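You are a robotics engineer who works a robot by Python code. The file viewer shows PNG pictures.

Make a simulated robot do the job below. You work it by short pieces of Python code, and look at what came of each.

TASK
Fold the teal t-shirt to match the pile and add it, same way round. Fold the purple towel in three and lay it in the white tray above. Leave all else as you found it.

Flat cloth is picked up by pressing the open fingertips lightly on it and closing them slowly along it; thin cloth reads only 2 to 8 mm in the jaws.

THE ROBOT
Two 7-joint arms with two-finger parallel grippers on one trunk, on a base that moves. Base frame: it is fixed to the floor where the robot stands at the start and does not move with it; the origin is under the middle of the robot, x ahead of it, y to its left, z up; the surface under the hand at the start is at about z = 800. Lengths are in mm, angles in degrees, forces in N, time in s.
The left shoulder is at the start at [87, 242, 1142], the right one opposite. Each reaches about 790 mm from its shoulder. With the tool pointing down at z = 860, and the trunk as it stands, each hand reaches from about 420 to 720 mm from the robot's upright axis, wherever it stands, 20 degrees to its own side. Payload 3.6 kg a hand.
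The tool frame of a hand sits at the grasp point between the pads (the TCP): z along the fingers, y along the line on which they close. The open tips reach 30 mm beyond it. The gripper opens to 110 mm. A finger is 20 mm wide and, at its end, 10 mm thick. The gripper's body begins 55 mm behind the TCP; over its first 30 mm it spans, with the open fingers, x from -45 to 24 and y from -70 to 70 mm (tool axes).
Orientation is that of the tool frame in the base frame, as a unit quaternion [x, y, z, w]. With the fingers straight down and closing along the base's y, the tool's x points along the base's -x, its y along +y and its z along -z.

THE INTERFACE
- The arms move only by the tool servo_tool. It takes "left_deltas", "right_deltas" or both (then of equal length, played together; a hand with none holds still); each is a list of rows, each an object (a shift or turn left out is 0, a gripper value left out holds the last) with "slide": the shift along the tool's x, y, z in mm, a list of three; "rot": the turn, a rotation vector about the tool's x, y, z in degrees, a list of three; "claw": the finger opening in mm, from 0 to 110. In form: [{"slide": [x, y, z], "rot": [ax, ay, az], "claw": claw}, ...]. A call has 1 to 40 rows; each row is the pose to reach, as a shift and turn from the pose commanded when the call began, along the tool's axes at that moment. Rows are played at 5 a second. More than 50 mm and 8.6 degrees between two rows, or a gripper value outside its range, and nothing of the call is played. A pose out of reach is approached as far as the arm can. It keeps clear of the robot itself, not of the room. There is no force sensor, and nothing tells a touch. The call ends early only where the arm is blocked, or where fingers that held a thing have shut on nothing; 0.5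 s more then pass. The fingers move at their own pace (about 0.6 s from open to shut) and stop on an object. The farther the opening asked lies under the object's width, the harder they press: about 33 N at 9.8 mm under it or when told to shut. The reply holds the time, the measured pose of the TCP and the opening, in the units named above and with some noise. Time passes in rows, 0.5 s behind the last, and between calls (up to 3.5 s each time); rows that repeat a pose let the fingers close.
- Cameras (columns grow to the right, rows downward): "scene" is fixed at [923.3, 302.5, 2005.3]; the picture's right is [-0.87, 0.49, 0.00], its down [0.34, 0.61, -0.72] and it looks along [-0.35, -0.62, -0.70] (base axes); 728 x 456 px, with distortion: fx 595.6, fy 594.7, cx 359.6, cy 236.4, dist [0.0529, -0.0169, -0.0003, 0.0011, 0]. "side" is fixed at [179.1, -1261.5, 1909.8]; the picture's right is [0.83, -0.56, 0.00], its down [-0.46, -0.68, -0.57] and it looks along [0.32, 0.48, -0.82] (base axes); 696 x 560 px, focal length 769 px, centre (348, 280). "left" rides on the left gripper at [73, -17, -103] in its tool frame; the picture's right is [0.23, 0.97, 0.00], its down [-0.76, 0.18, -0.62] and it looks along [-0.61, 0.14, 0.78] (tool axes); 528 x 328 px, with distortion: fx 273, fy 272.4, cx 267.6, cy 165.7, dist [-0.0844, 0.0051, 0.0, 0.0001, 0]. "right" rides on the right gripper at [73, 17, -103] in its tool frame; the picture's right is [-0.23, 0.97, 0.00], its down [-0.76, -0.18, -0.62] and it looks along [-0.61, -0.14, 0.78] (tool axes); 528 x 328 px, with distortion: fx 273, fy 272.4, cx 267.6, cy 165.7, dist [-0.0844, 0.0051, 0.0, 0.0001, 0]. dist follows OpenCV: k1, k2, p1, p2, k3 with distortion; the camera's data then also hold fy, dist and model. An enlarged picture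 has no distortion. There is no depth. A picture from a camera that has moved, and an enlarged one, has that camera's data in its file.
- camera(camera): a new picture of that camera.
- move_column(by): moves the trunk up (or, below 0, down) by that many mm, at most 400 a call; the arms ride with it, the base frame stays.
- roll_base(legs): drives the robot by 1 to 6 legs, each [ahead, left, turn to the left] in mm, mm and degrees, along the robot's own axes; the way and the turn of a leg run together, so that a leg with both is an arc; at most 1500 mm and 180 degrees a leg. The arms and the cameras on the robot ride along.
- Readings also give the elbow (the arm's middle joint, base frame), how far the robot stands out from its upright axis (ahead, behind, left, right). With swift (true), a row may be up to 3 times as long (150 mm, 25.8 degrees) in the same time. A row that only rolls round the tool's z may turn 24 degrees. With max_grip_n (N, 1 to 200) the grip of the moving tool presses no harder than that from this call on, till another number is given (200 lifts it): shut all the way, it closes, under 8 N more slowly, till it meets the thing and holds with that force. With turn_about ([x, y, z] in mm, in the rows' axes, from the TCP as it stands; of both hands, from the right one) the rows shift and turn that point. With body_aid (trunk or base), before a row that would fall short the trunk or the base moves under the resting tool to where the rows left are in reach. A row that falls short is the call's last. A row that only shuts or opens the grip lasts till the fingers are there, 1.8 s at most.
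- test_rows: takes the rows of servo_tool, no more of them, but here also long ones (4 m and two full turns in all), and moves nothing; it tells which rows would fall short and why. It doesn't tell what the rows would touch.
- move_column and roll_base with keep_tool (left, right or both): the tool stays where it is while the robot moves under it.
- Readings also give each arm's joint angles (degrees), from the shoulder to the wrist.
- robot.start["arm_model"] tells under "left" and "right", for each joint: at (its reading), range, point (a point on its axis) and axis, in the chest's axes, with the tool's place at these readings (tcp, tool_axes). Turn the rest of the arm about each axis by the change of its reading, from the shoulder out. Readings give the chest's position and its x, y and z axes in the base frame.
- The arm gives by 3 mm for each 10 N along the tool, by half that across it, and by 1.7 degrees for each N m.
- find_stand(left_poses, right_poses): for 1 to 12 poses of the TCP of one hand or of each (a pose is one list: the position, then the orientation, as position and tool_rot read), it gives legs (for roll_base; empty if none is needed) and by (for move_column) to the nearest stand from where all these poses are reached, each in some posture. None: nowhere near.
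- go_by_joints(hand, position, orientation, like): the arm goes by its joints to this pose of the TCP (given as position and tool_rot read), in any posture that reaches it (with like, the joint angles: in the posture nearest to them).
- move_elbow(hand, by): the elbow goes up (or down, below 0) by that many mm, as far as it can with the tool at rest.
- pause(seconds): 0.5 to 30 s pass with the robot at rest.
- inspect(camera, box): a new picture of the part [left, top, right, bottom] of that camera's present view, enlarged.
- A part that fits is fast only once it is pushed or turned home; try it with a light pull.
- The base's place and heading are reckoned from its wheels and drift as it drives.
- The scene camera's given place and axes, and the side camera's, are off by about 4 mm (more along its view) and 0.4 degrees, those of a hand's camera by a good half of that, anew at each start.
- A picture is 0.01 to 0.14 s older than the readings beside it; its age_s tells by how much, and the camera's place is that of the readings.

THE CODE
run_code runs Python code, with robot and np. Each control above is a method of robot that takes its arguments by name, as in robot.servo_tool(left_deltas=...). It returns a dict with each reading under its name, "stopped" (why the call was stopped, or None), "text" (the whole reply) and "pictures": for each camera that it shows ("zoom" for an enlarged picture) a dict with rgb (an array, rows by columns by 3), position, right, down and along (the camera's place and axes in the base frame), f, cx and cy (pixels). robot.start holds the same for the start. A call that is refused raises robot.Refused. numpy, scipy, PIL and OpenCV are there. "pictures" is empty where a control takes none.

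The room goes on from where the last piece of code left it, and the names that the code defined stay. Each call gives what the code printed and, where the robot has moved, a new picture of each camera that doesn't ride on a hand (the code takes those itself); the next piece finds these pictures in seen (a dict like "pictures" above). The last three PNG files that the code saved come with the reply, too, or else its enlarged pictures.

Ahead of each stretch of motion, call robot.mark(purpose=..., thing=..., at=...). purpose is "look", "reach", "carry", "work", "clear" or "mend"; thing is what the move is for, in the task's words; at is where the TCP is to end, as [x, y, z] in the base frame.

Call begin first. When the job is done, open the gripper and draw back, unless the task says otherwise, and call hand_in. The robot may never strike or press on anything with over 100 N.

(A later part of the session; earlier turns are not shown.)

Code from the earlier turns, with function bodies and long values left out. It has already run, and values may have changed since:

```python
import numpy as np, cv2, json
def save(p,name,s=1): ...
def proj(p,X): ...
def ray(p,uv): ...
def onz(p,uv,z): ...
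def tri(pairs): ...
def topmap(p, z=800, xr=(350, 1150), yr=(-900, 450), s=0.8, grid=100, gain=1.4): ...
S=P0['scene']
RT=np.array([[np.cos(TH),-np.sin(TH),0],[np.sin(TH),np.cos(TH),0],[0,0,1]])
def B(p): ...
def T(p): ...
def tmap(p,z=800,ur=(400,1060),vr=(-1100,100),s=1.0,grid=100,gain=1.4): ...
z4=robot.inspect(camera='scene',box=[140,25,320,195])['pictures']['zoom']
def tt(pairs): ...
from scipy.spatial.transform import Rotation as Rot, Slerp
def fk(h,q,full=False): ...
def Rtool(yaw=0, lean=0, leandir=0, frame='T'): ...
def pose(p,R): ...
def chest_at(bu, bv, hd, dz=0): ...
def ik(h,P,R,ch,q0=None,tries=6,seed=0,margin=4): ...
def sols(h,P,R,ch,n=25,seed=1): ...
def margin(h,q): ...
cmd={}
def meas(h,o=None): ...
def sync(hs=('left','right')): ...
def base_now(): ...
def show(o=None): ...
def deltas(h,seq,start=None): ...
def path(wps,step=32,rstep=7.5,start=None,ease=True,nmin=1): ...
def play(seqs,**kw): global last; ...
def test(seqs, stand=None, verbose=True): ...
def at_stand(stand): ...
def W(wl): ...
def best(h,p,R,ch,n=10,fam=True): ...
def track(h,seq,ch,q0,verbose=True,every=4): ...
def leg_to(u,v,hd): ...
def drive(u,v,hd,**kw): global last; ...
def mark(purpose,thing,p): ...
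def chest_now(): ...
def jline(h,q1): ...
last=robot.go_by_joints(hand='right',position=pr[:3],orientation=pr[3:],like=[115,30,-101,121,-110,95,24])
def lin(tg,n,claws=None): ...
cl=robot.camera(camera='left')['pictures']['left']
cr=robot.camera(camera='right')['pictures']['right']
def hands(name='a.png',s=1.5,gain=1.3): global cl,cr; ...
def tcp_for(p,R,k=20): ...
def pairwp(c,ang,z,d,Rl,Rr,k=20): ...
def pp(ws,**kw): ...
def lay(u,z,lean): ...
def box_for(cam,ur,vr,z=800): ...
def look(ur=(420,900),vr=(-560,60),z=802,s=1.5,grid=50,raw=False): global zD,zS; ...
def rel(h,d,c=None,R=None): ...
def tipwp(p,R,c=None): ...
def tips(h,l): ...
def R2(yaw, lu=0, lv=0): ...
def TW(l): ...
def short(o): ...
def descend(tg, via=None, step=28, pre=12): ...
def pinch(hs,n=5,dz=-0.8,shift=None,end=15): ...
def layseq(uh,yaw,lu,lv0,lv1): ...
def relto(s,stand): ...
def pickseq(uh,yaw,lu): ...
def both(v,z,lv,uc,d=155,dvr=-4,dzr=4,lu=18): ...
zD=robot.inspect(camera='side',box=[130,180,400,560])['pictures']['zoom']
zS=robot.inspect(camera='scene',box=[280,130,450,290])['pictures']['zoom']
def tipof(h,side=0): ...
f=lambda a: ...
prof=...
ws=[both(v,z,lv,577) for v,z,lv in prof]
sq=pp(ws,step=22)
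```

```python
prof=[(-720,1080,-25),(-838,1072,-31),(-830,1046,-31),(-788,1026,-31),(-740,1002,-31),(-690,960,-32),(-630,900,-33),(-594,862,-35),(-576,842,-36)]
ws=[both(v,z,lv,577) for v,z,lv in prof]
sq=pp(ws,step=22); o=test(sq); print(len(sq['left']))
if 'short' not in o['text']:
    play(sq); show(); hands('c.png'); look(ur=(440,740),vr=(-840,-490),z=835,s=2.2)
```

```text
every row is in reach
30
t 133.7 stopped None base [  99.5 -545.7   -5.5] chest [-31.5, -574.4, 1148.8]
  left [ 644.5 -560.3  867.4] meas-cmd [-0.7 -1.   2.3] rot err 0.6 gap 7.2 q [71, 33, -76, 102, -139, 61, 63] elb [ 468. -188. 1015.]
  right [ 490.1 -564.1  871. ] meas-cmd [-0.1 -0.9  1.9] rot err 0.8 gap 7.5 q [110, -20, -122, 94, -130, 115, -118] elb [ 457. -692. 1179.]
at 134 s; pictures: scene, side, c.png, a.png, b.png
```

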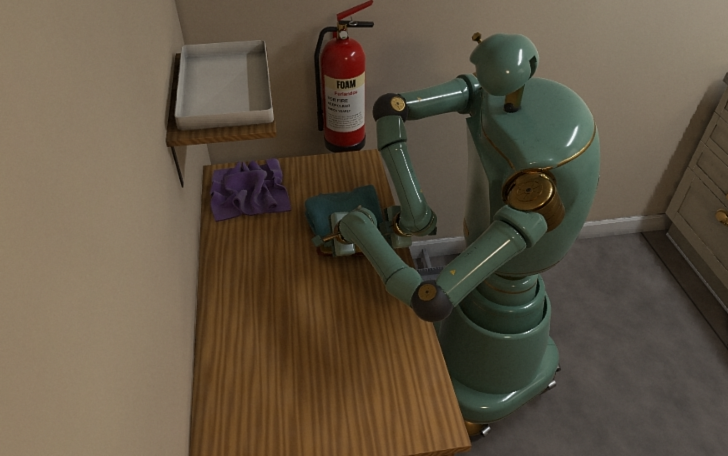

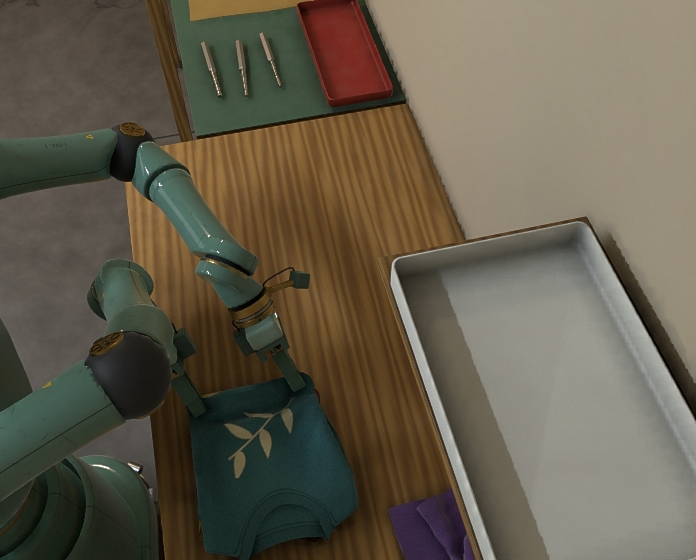

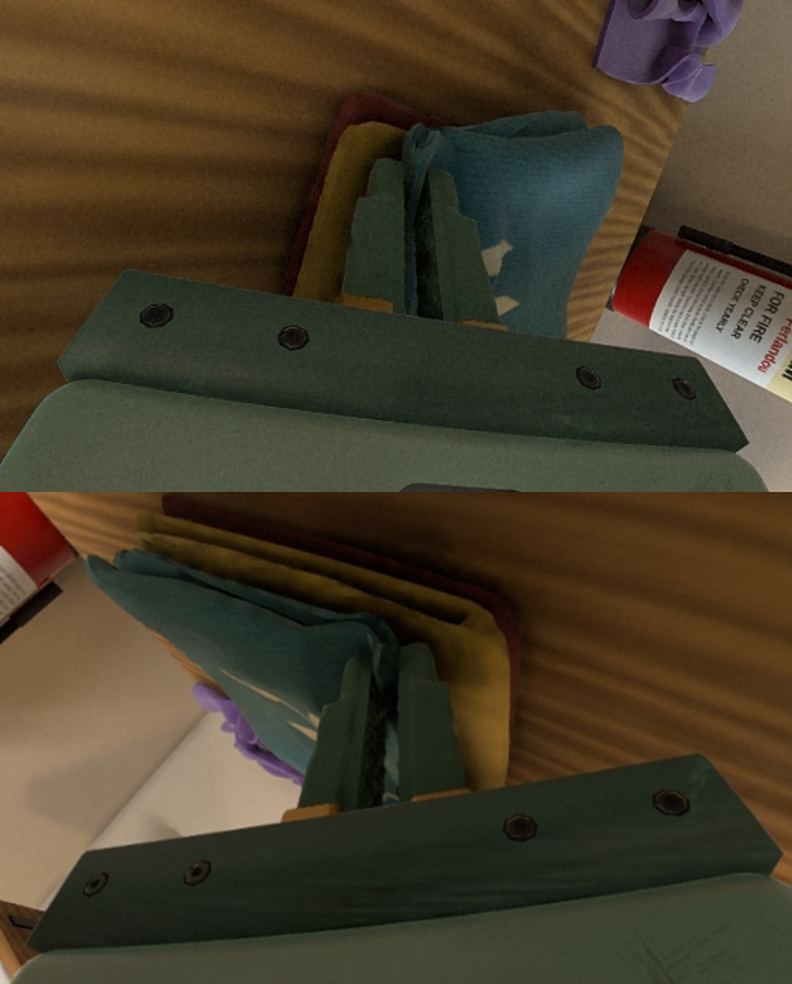

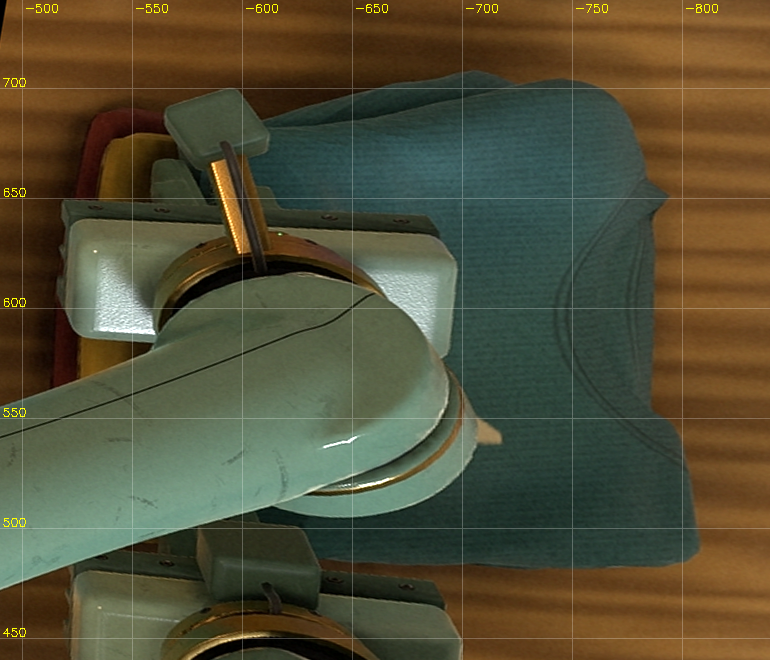

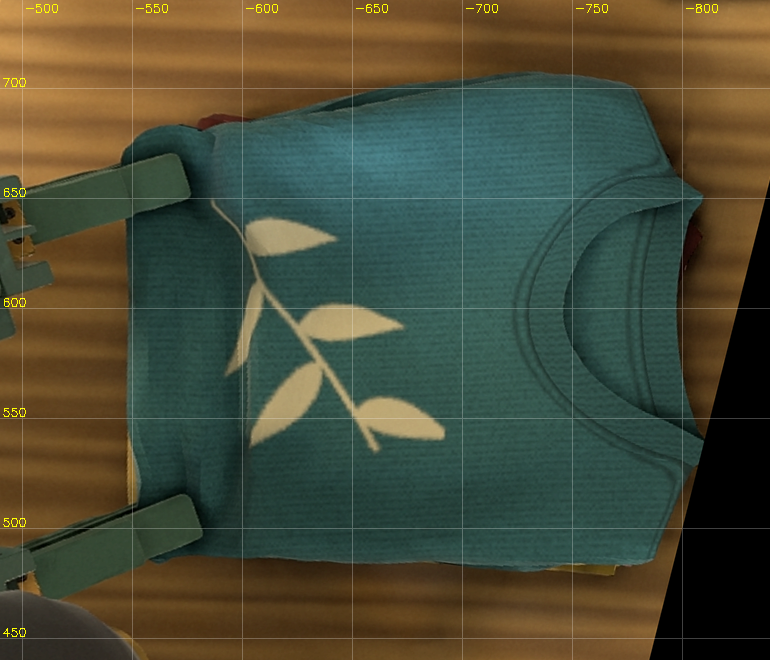

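```python
sq=lin({'left':(tcp_for([653,-569,847],R2(180,18,-36),30),R2(180,18,-36)),'right':(tcp_for([498.5,-562,851],R2(360,18,-31),30),R2(360,18,-31))},4)
o=test(sq)
if 'short' not in o['text']:
    play(sq); show(); hands('c.png'); look(ur=(440,740),vr=(-840,-490),z=835,s=2.2)
```

```text
every row is in reach
t 135.0 stopped None base [  99.5 -545.6   -5.5] chest [-31.1, -574.4, 1148.6]
  left [ 643.2 -552.9  871.3] meas-cmd [-0.6 -0.6  1.2] rot err 0.5 gap 7.0 q [71, 35, -76, 104, -138, 62, 63] elb [ 465. -182. 1018.]
  right [ 489.4 -548.5  876.5] meas-cmd [ 0.2 -1.2  1. ] rot err 0.7 gap 7.2 q [110, -18, -119, 96, -130, 113, -115] elb [ 460. -699. 1181.]
at 136 s; pictures: scene, side, c.png, a.png, b.png
```

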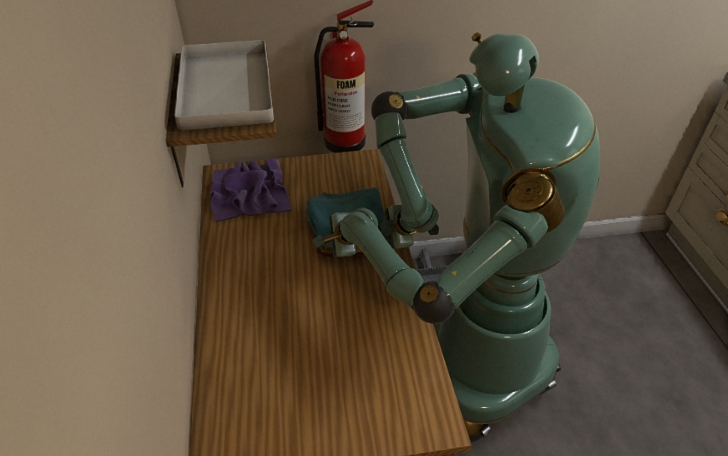

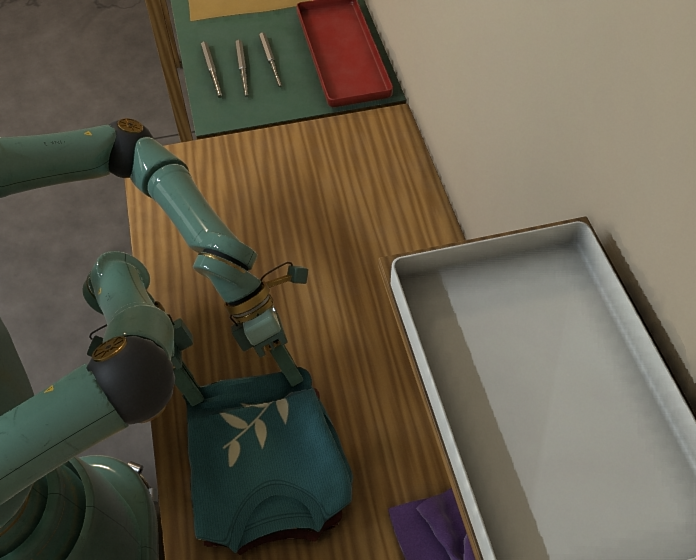

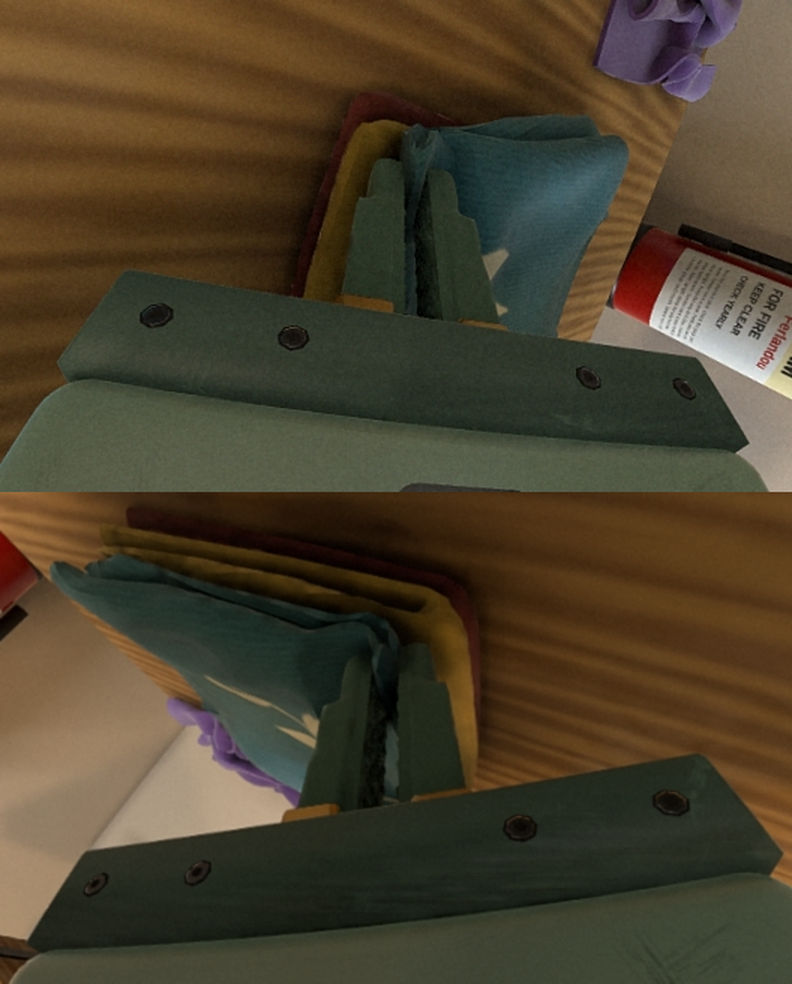

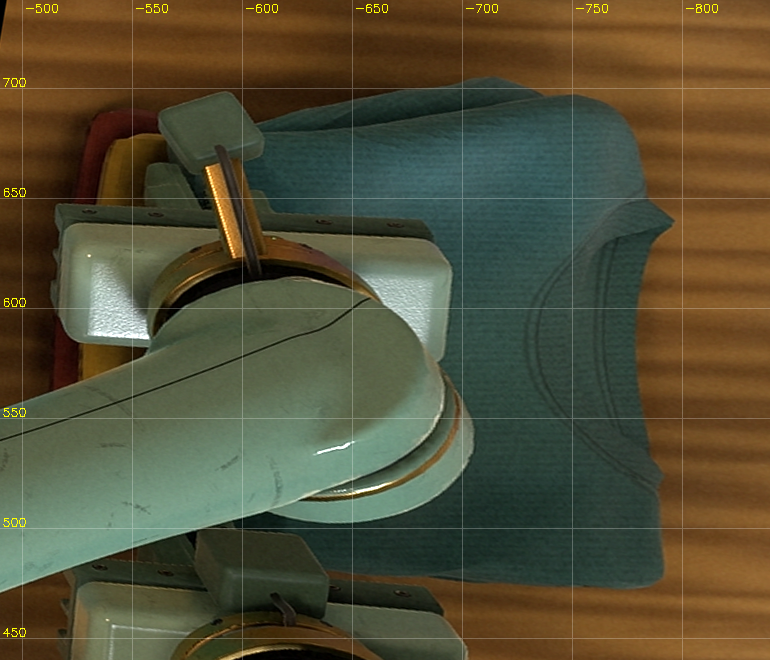

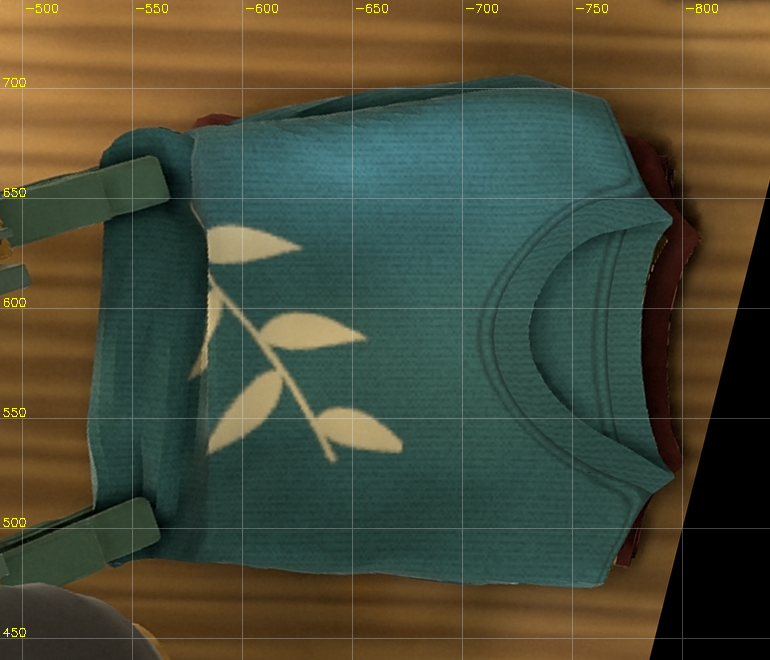

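```python
mark('clear','teal t-shirt',[640,-500,950])
prof=[(2,0,1.0,None),(3,1,1.0,16),(6,3,.9,26),(14,4,.75,None),(27,4,.58,None),(42,5,.42,None),(54,14,.28,None),(62,36,.15,None),(66,66,.05,None),(68,90,0,None)]
sq={'left':tips('left',[([653,-569+dv,847+dz],R2(180,18,-36*k),c) for dv,dz,k,c in prof]),
    'right':tips('right',[([498.5,-562+dv,851+dz],R2(360,18,-31*k),c) for dv,dz,k,c in prof])}
o=test(sq)
if 'short' not in o['text']: play(sq); show(); hands('c.png'); look(ur=(440,740),vr=(-840,-490),z=840,s=2.2)
```

```text
every row is in reach
t 138.0 stopped None base [  99.5 -545.6   -5.5] chest [-30.1, -574.7, 1147.8]
  left [ 643.6 -501.   965.6] meas-cmd [-0.2 -0.   0.1] rot err 0.1 gap 26.0 q [103, 28, -92, 103, -139, 104, 50] elb [ 511. -222. 1154.]
  right [ 489.7 -494.8  969.8] meas-cmd [ 0.4 -0.8  0.3] rot err 0.4 gap 26.2 q [111, -3, -97, 108, -132, 102, -105] elb [ 472. -778. 1198.]
at 138 s; pictures: scene, side, c.png, a.png, b.png
```

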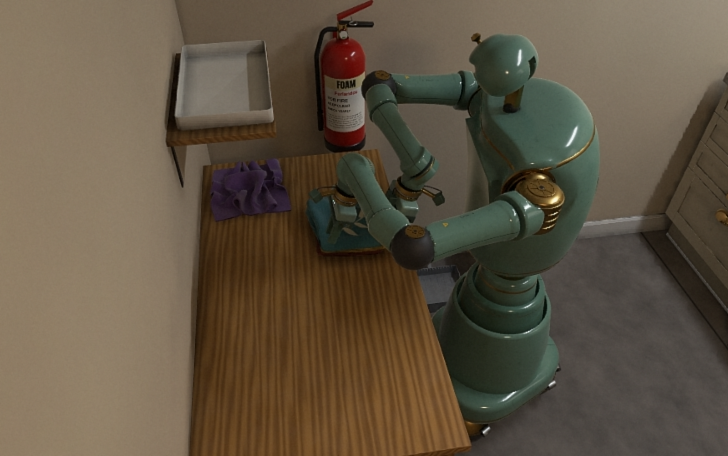

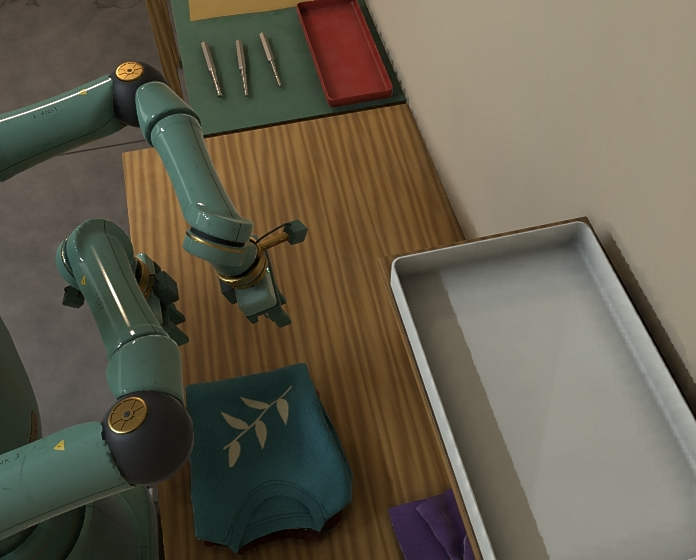

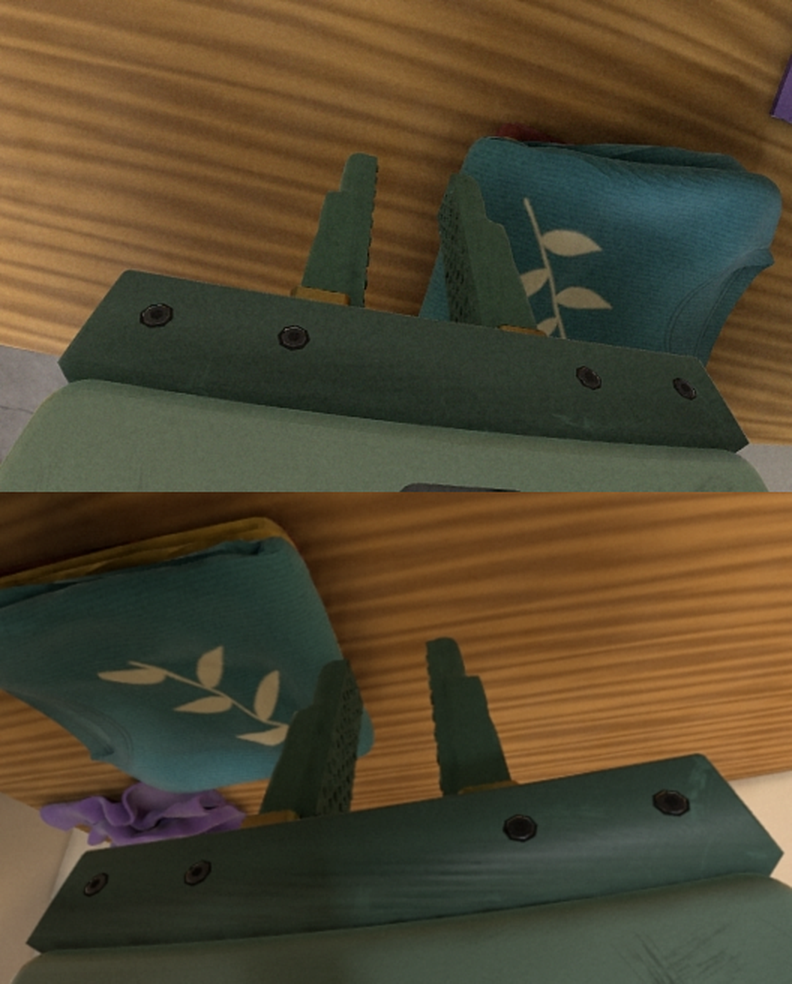

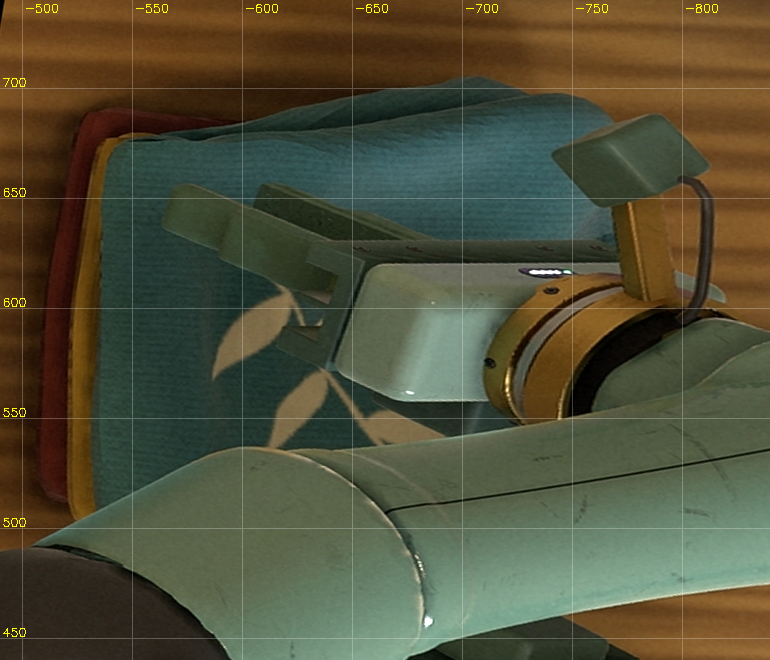

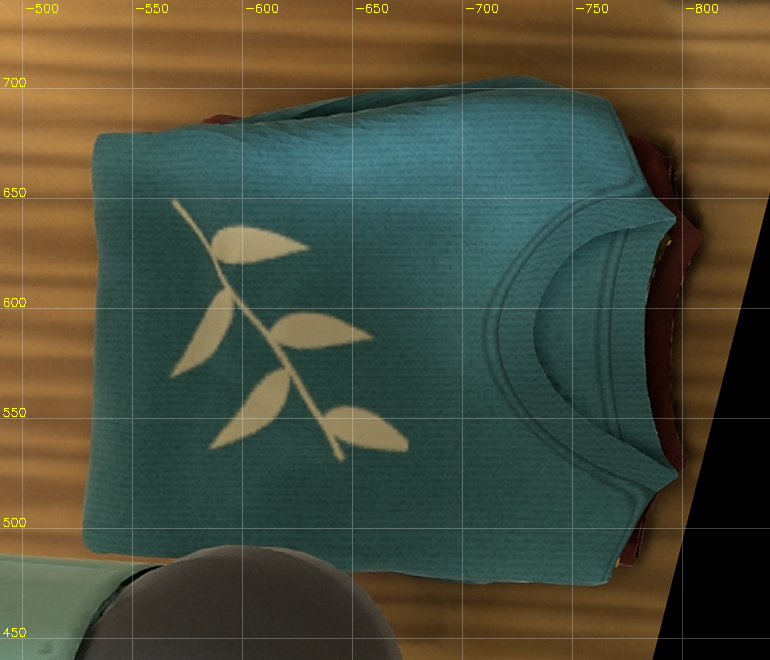

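```python
t1=robot.inspect(camera='scene',box=[198,150,302,228])['pictures']['zoom']; save(np.clip(t1['rgb']*2.0,0,255).astype(np.uint8),'a.png',1.5)
t2=robot.inspect(camera='side',box=[375,470,495,560])['pictures']['zoom']; save(np.clip(t2['rgb']*1.8,0,255).astype(np.uint8),'b.png',1.0)
t3=robot.inspect(camera='right',box=[10,170,180,260])['pictures']['zoom']; save(np.clip(t3['rgb']*1.8,0,255).astype(np.uint8),'c.png',1.5)
for v in(-630,-650,-680): 
    d=ray(z4,(238,430)); P=z4['position']; t=(v-T(P)[1])/T(d)[1]; d2=ray(z4,(210,325)); t2_=(v-T(P)[1])/T(d2)[1]; print('bracket',T(P+t*d).round(),T(P+t2_*d2).round())
```

```text
bracket [1010. -630. 1041.] [1010. -630. 1162.]
bracket [1013. -650. 1025.] [1014. -650. 1149.]
bracket [1019. -680. 1002.] [1020. -680. 1128.]
at 138 s; pictures: a.png, b.png, c.png
```

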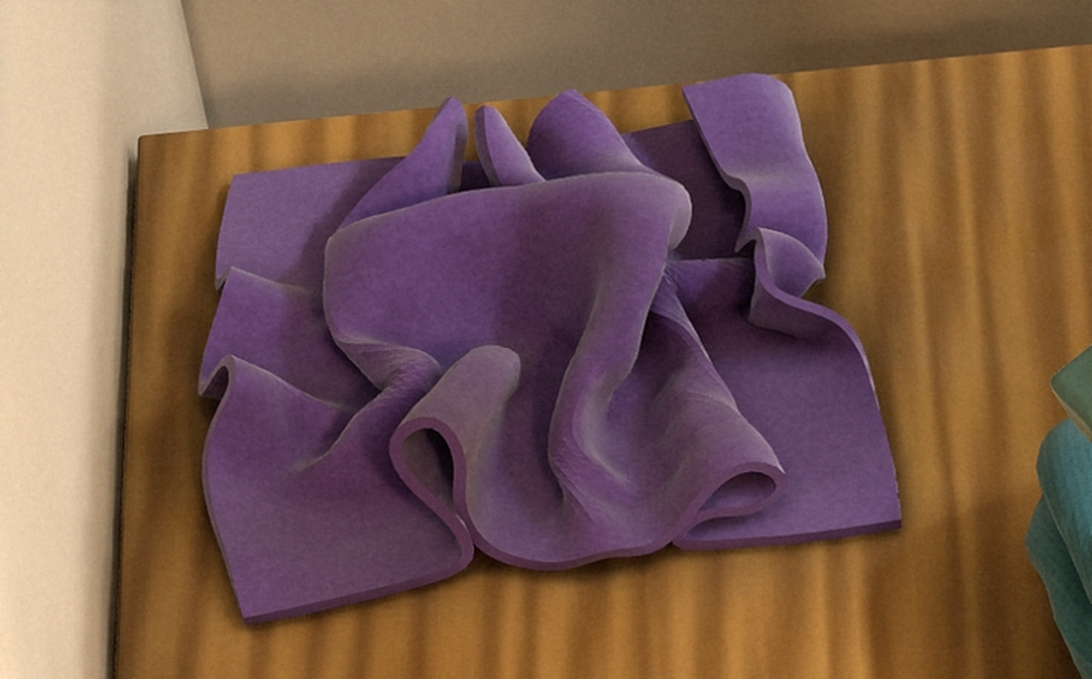

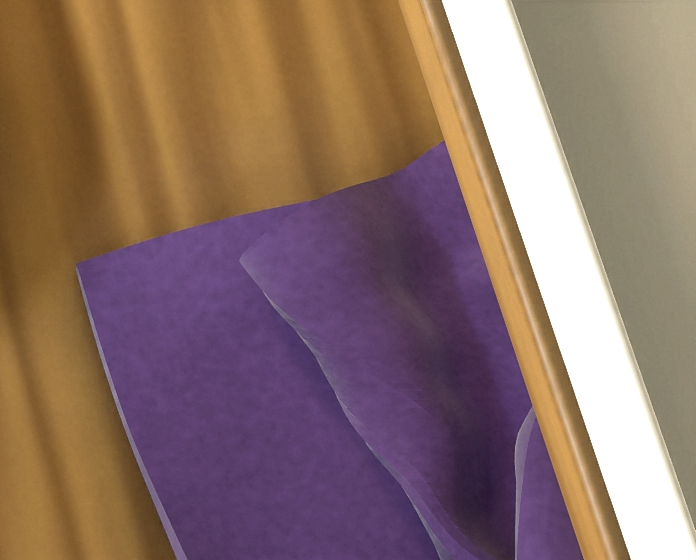

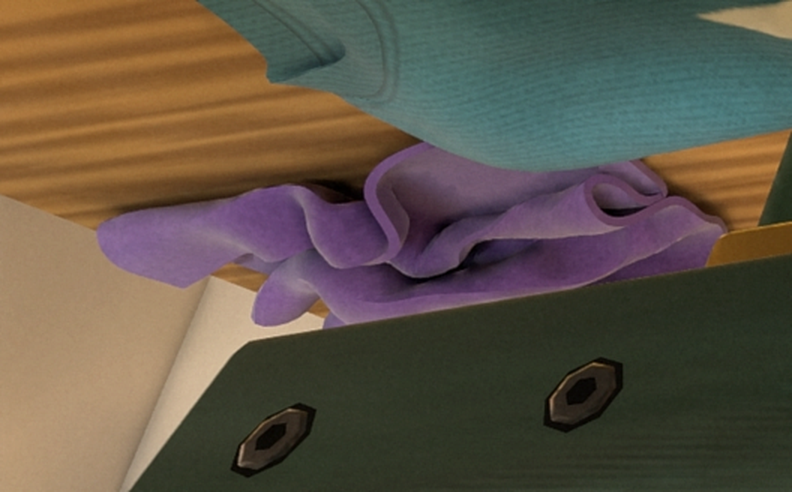

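```python
def onplane(p,uv,ax,val):
    d=T(ray(p,uv)); P=T(p['position']); return P+d*(val-P[ax])/d[ax]
tr=[(244,620),(330,600),(420,580),(462,562),(468,540),(440,505),(405,475),(394,450),(410,427),(435,420),(456,440),(460,480),(465,520),(490,550),(540,565),(600,555),(660,545),(680,532),(700,505),(740,472),(770,468),(780,485),(760,505),(700,520),(678,535),(700,546),(800,535),(900,525)]
g=lambda a:(a[0]/1.5,a[1]/1.5)
for n,a in [('C1',(900,523)),('C2',(244,618)),('C3',(233,174)),('near C4 flat',(693,121))]: print(n,T(onz(t1,g(a),803)).round())
pts=np.array([onplane(t1,g(a),1,-764) for a in tr]); print('left edge',np.linalg.norm(np.diff(pts,axis=0),axis=1).sum(),pts[:,2].max())
print('C1',tt([(t1,g((900,522))),(t2,(78,264))]),'loop tip',tt([(t1,g((783,474))),(t2,(240,261))]))
print('C4',tt([(t1,g((684,87))),(t3,g((185,287)))]),'C4 bend',tt([(t1,g((775,78))),(t3,g((100,228)))]))
print('near loop',tt([(t1,g((825,312))),(t3,g((385,160)))]),tt([(t1,g((758,232))),(t3,g((345,266)))]))
```

```text
C1 [ 745. -766.  803.]
C2 [ 970. -754.  803.]
C3 [  975. -1004.   803.]
near C4 flat [  803. -1008.   803.]
left edge 460.7996926184495 872.8855270637853
C1 (array([ 747., -776.,  794.]), array([1.6, 1.6])) loop tip (array([ 784., -791.,  810.]), array([1.1, 1.1]))
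C4 (array([  802., -1034.,   811.]), array([9.8, 9.8])) C4 bend (array([  768., -1058.,   791.]), array([7.7, 7.7]))
near loop (array([ 762., -904.,  789.]), array([1., 1.])) (array([ 781., -920.,  826.]), array([8.5, 8.5]))
at 138 s; pictures: none, as the robot has not moved
```

```python
zb=robot.inspect(camera='scene',box=[400,220,600,456])['pictures']['zoom']; save(np.clip(zb['rgb']*1.8,0,255).astype(np.uint8),'a.png',1.6)
ze=robot.inspect(camera='side',box=[0,380,220,560])['pictures']['zoom']; save(np.clip(ze['rgb']*1.8,0,255).astype(np.uint8),'b.png',1.0)
print(last['stands out'],base_now())
for n,uv,z in [('wheel1',(484,431),50),('wheel2',(555,380),50),('skirt',(559,350),200),('skirt2',(470,420),200),('pan front R',(467,307),0),('pan back R',(457,266),0),('pan back R top',(457,266),50),('pan front top',(466,300),40)]:
    print(n,T(onz(S,uv,z)).round())
for v in(-1150,-1200,-1230): print('ext',onplane(S,(345,148),1,v).round(),onplane(S,(322,100),1,v).round(),onplane(S,(366,100),1,v).round(),onplane(S,(372,3),1,v).round())
```

```text
[590.0, 310.0, 420.0, 300.0] (np.float64(99.49702936097503), np.float64(-545.572031127276), -5.5)
wheel1 [ 163. -343.   50.]
wheel2 [-163. -498.   50.]
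skirt [-156. -529.  200.]
skirt2 [ 242. -315.  200.]
pan front R [  39. -926.    0.]
pan back R [   14. -1165.     0.]
pan back R top [   32. -1121.    50.]
pan front top [  47. -933.   40.]
ext [  522. -1150.   733.] [  597. -1150.   937.] [  447. -1150.   922.] [  431. -1150.  1251.]
ext [  516. -1200.   696.] [  592. -1200.   907.] [  438. -1200.   891.] [  422. -1200.  1229.]
ext [  511. -1230.   674.] [  589. -1230.   888.] [  432. -1230.   873.] [  416. -1230.  1216.]
at 138 s; pictures: a.png, b.png
```

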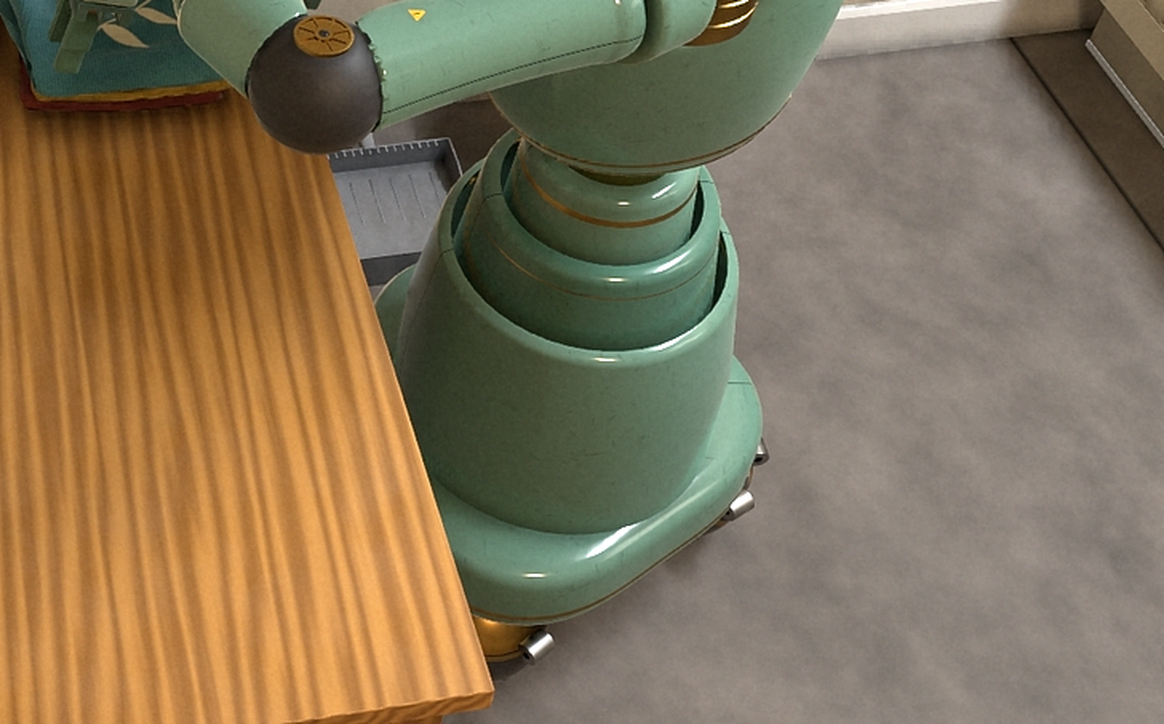

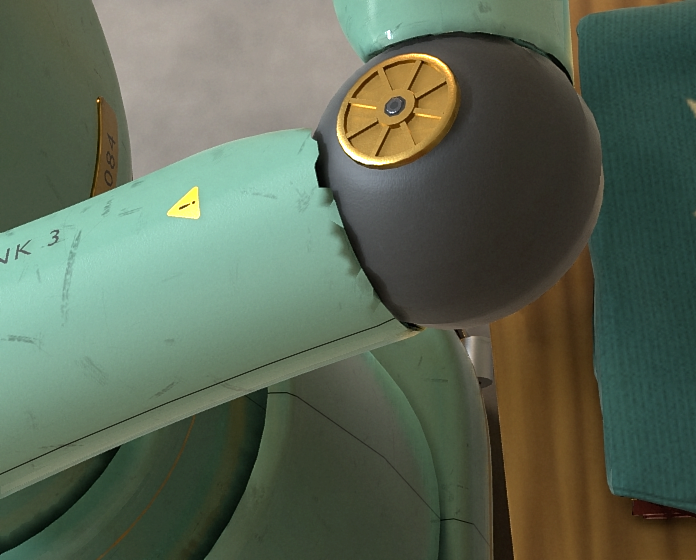

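```python
def R3(yaw,lu=0,lv=0):
    # lean lv (tip toward +v) first, then lu (tip toward +u) about the table's v axis
    return RT@Rot.from_euler('y',-lu,degrees=True).as_matrix()@Rot.from_euler('x',lv,degrees=True).as_matrix()@RT.T@Rtool(yaw)
def towelseq(v,lv,pre):
    return TW(pre+[([765,v,880],R3(270,10,lv)),([765,v,802],R3(270,5,lv)),([738,v-15,900],R3(270,25,lv)),([718,v-25,1050],R3(270,38,lv)),([715,v-25,1200],R3(270,42,lv)),([690,v-15,1345],R3(270,42,lv)),([620,v+40,1345],R3(270,35,lv))])
for st_ in [(200,-580,-12),(205,-580,-18),(195,-560,-15)]:
  for lvl,lvr in [(-25,-10),(-15,-10)]:
    o=test({'left':towelseq(-805,lvl,[([740,-690,930],R2(225,14,-10))]),'right':towelseq(-990,lvr,[([660,-850,930],R2(310,14,-5))])},st_,False)
    print(st_,lvl,lvr,short(o))
print({h:T(v[0]).round() for h,v in at_stand((200,-580,-15)).items()})
```

```text
(200, -580, -12) -25 -10 OK
(200, -580, -12) -15 -10 OK
(205, -580, -18) -25 -10 OK
(205, -580, -18) -15 -10 OK
(195, -560, -15) -25 -10 OK
(195, -560, -15) -15 -10 OK
{'left': array([ 744., -626.,  966.]), 'right': array([ 593., -593.,  970.])}
at 138 s; pictures: scene, side
```

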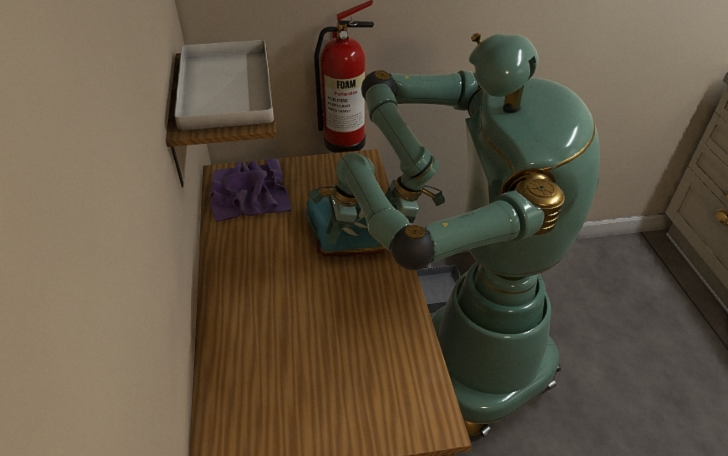

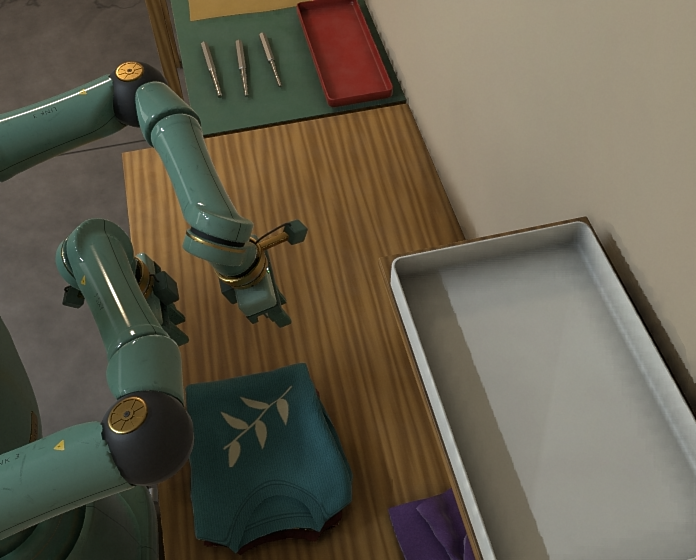

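```python
def boxdist(p,lo,hi): return np.linalg.norm(np.maximum(0,np.maximum(np.array(lo)-p,p-np.array(hi))))
def hand_pts(h,P,R):
    s=-17 if h=='left' else 17
    loc=[([0,0,-190],60),([0,0,-130],52),([95,s,-120],28),([-50,0,-100],28),([0,0,20],14)]+[([x,y,z],6) for x in(-45,24) for y in(-70,70) for z in(-55,-100)]
    return [(T(P+R@np.array(a,float)),r) for a,r in loc]
SHELF=([761,-1050,1165],[1020,-612,1193]); TRAYF=([763,-1003,1190],[770,-648,1236])
def clear(seqs,boxes=None):
    boxes=boxes or {'shelf':SHELF,'trayfront':TRAYF,'pile':([474,-797,800],[705,-533,866]),'wall':([1013,-2000,0],[1100,500,2500])}
    for n,(lo,hi) in boxes.items():
        print(' clear',n,{h:round(min(boxdist(p,lo,hi)-r for P,R,_ in s for p,r in hand_pts(h,P,R))) for h,s in seqs.items()})
ST=(197,-568,-15)
mark('reach','purple towel',[762,-800,832])
goal={'left':TW([([745,-785,905],R3(270,25,-15))]),'right':TW([([735,-985,905],R3(270,25,-10))])}
clear(goal)
g2={h:relto(goal[h],ST)[0] for h in goal}
mid={'left':(T(g2['left'][0])*.5+T(cmd['left'][0])*.5+[15,20,0]),'right':(T(g2['right'][0])*.45+T(cmd['right'][0])*.55+[-20,-70,0])}
def half(h): return Slerp([0,1],Rot.from_matrix([cmd[h][1],g2[h][1]]))(.5).as_matrix()
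sq=path({'left':[(mid['left'],half('left'),32),(T(g2['left'][0]),g2['left'][1],38)],'right':[(mid['right'],half('right'),45),(T(g2['right'][0]),g2['right'][1],66)]},step=36)
clear(sq); o=test(sq); print({h:T(g2[h][0]).round() for h in g2})
if 'short' not in o['text']:
    play(sq); drive(*ST); hands('c.png')
    t1=robot.inspect(camera='scene',box=[190,140,410,270])['pictures']['zoom']; save(np.clip(t1['rgb']*2.0,0,255).astype(np.uint8),'a.png',1.5)
```

```text
clear shelf {'left': 65, 'right': 74}
 clear trayfront {'left': 82, 'right': 89}
 clear pile {'left': 46, 'right': 151}
 clear wall {'left': 231, 'right': 242}
 clear shelf {'left': 114, 'right': 111}
 clear trayfront {'left': 137, 'right': 123}
 clear pile {'left': 34, 'right': 46}
 clear wall {'left': 287, 'right': 279}
every row is in reach
{'left': array([ 662., -664.,  931.]), 'right': array([ 686., -865.,  932.])}
leg [100.1  -4.7  -9.5]
t 144.2 stopped None base [ 199.8 -566.2  -15.4] chest [46.2, -638.5, 1147.3]
  left [ 730.5 -778.2  931.2] meas-cmd [0. 0. 0.] rot err 0.0 gap 38.0 q [91, 5, -86, 84, -154, 94, 154] elb [ 641. -439. 1093.]
  right [ 719.6 -980.9  932.1] meas-cmd [0. 0. 0.] rot err 0.0 gap 66.2 q [96, 47, -91, 97, -142, 85, -74] elb [  385. -1085.  1124.]
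at 144 s; pictures: scene, side, c.png, a.png
```

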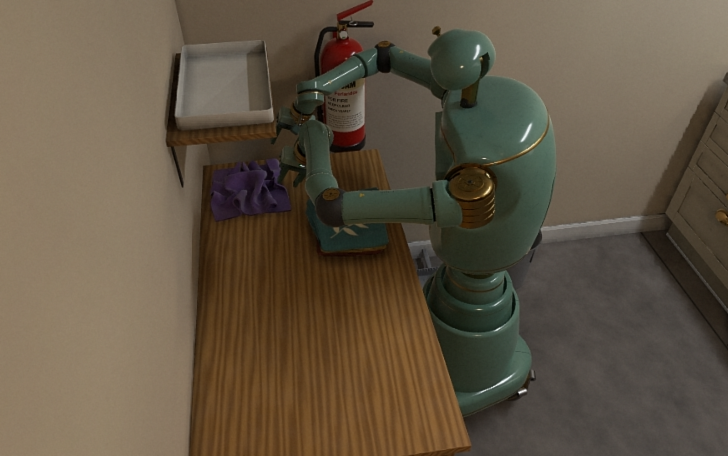

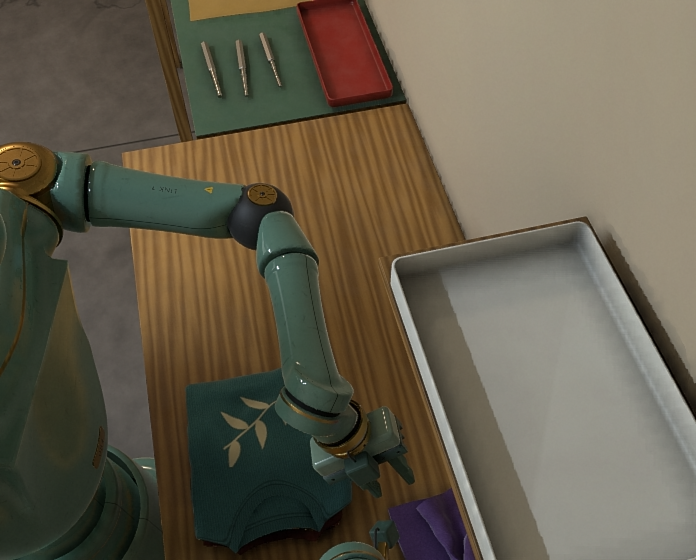

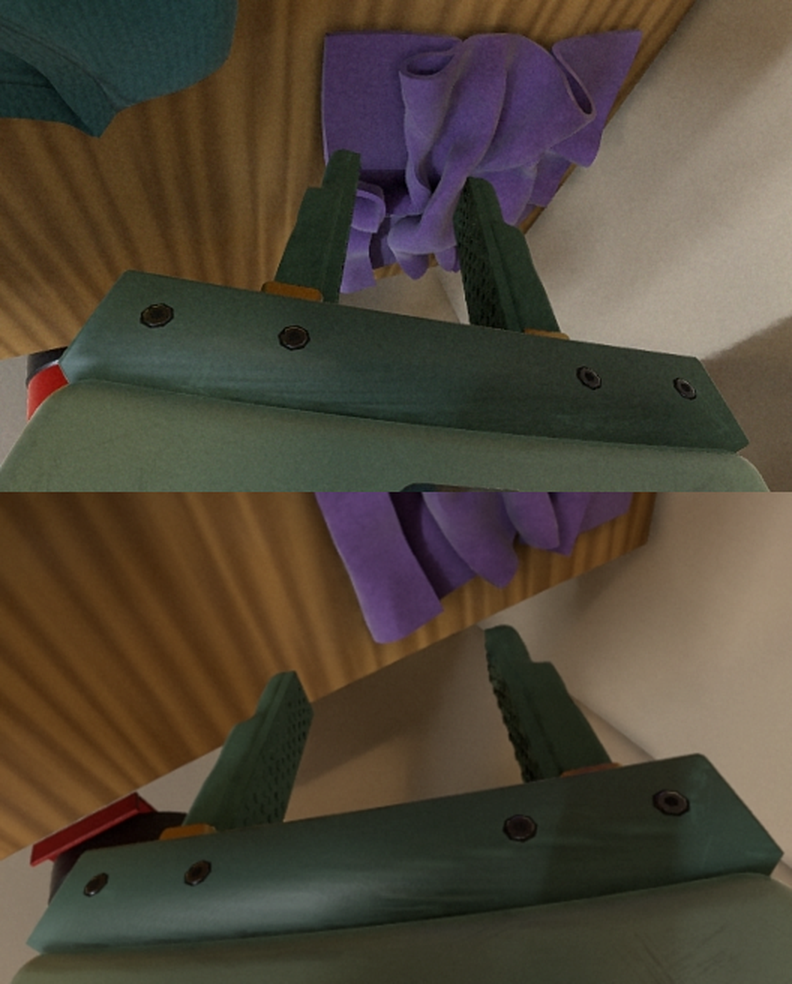

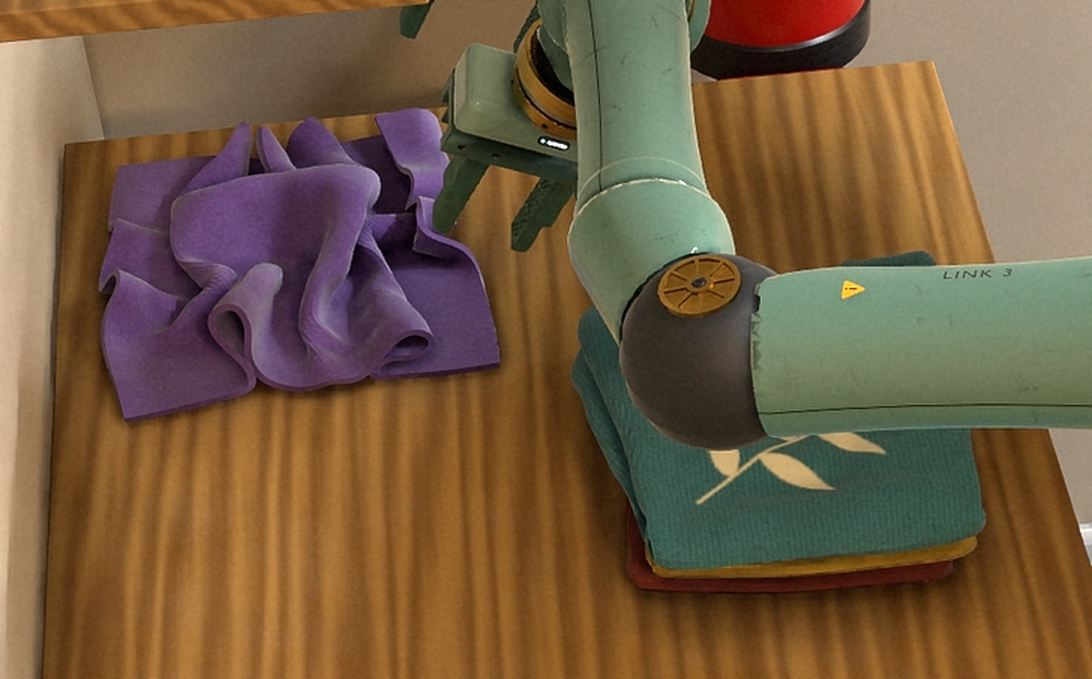

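```python
hl=robot.inspect(camera='left',box=[190,10,350,200])['pictures']['zoom']; hr=robot.inspect(camera='right',box=[195,0,375,110])['pictures']['zoom']
save(np.clip(hl['rgb']*1.8,0,255).astype(np.uint8),'a.png',2); save(np.clip(hr['rgb']*1.8,0,255).astype(np.uint8),'b.png',2)
save(np.hstack([tmap(cl,z=803,ur=(690,900),vr=(-1050,-730),s=1.9,grid=50),tmap(cr,z=806,ur=(690,900),vr=(-1050,-730),s=1.9,grid=50)]),'c.png')
```

```text
at 144 s; pictures: a.png, b.png, c.png
```

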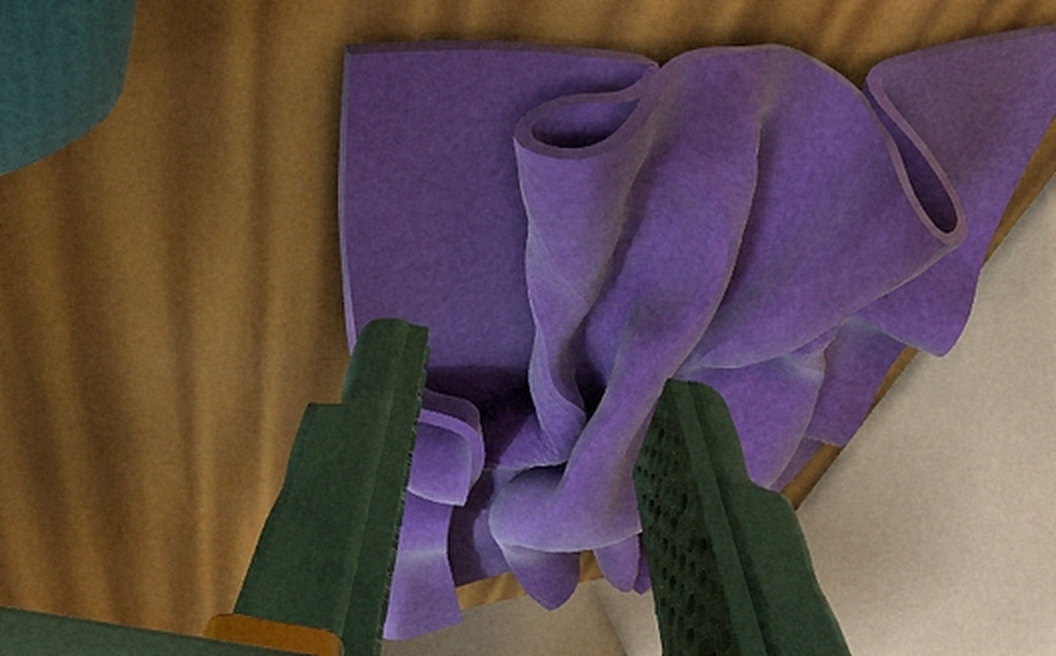

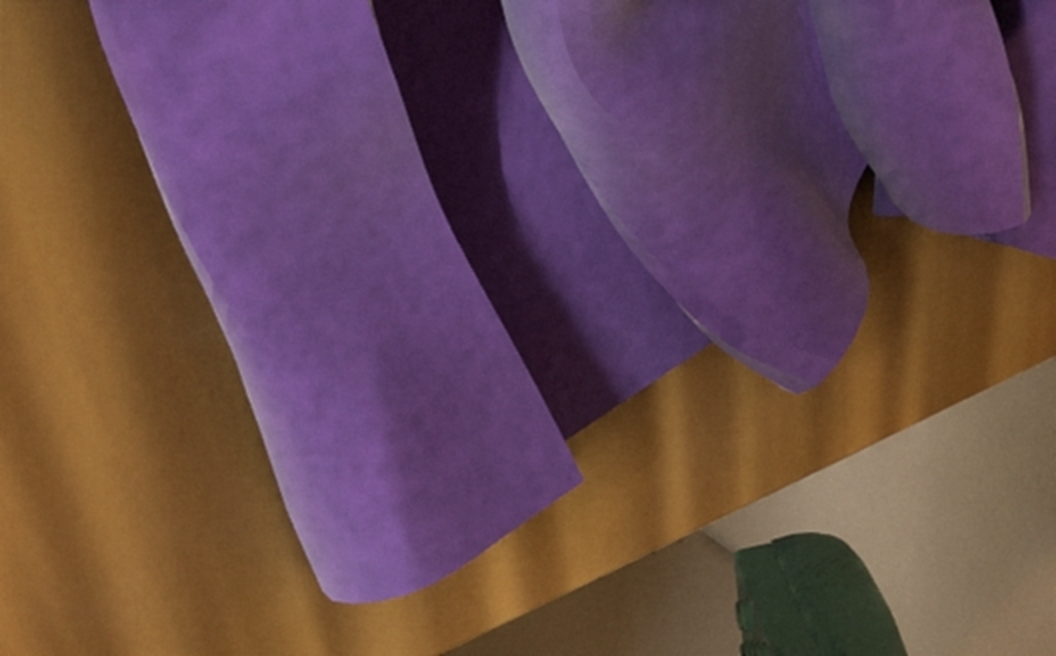

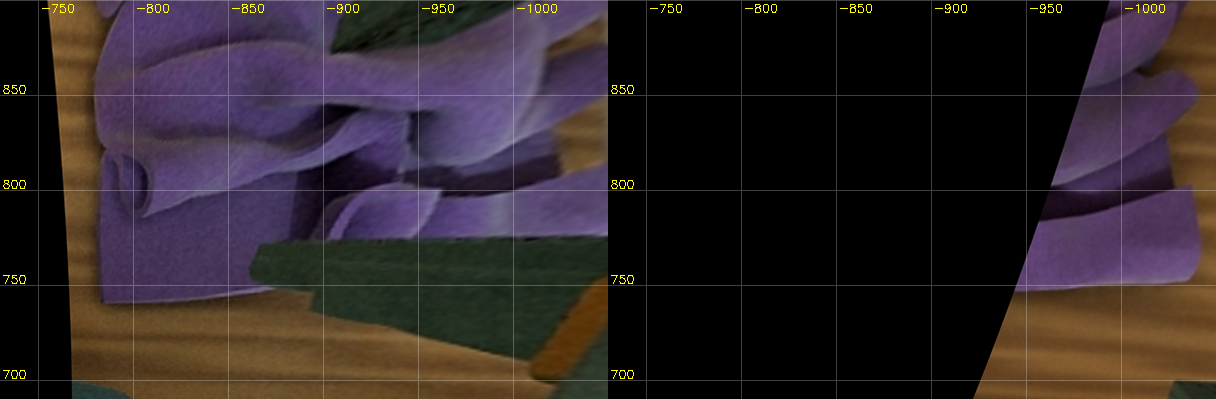

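```python
h2=lambda a:(a[0]/2,a[1]/2)
print('cam',T(hr['position']).round(),T(hl['position']).round())
print('lower edge',T(onz(hr,h2((570,437)),806)).round(),T(onz(hr,h2((708,345)),806)).round(),'table end',T(onz(hr,h2((445,654)),802)).round())
for v in(-1020,-1025,-1030): print(v,'C4',onplane(hr,h2((582,482)),1,v).round(),'curl',onplane(hr,h2((335,600)),1,v).round())
print('C4 tri',tt([(hr,h2((582,482))),(hl,h2((462,620)))]),tt([(hr,h2((582,482))),(t1,g((376,113)))]))
for z in (815,822,830):
    print(z,[T(onz(hr,h2(a),z)).round()[:2].tolist() for a in [(320,585),(240,350),(92,10),(582,482),(445,220),(372,0),(700,335),(560,140)]])
print('loop',tt([(hl,h2((516,137))),(t2,(240,261))]),tt([(hl,h2((516,137))),(t1,g((433,336)))]))
```

```text
cam [ 697. -892. 1020.] [ 681. -681.  998.]
lower edge [  802. -1028.   806.] [  830. -1024.   806.] table end [  772. -1060.   802.]
-1020 C4 [  790. -1020.   832.] curl [  747. -1020.   831.]
-1025 C4 [  794. -1025.   825.] curl [  749. -1025.   823.]
-1030 C4 [  797. -1030.   817.] curl [  751. -1030.   816.]
C4 tri (array([  802., -1030.,   817.]), array([4.6, 4.6])) (array([  806., -1043.,   797.]), array([1.3, 1.3]))
815 [[750.0, -1027.0], [749.0, -987.0], [745.0, -942.0], [798.0, -1032.0], [784.0, -982.0], [780.0, -953.0], [824.0, -1016.0], [804.0, -979.0]]
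822 [[748.0, -1022.0], [748.0, -983.0], [743.0, -940.0], [795.0, -1027.0], [781.0, -979.0], [777.0, -951.0], [819.0, -1012.0], [800.0, -976.0]]
830 [[746.0, -1017.0], [746.0, -980.0], [742.0, -938.0], [791.0, -1021.0], [778.0, -976.0], [774.0, -948.0], [814.0, -1007.0], [796.0, -972.0]]
loop (array([ 781., -795.,  819.]), array([3., 3.])) (array([ 784., -803.,  803.]), array([2.6, 2.6]))
at 144 s; pictures: none, as the robot has not moved
```

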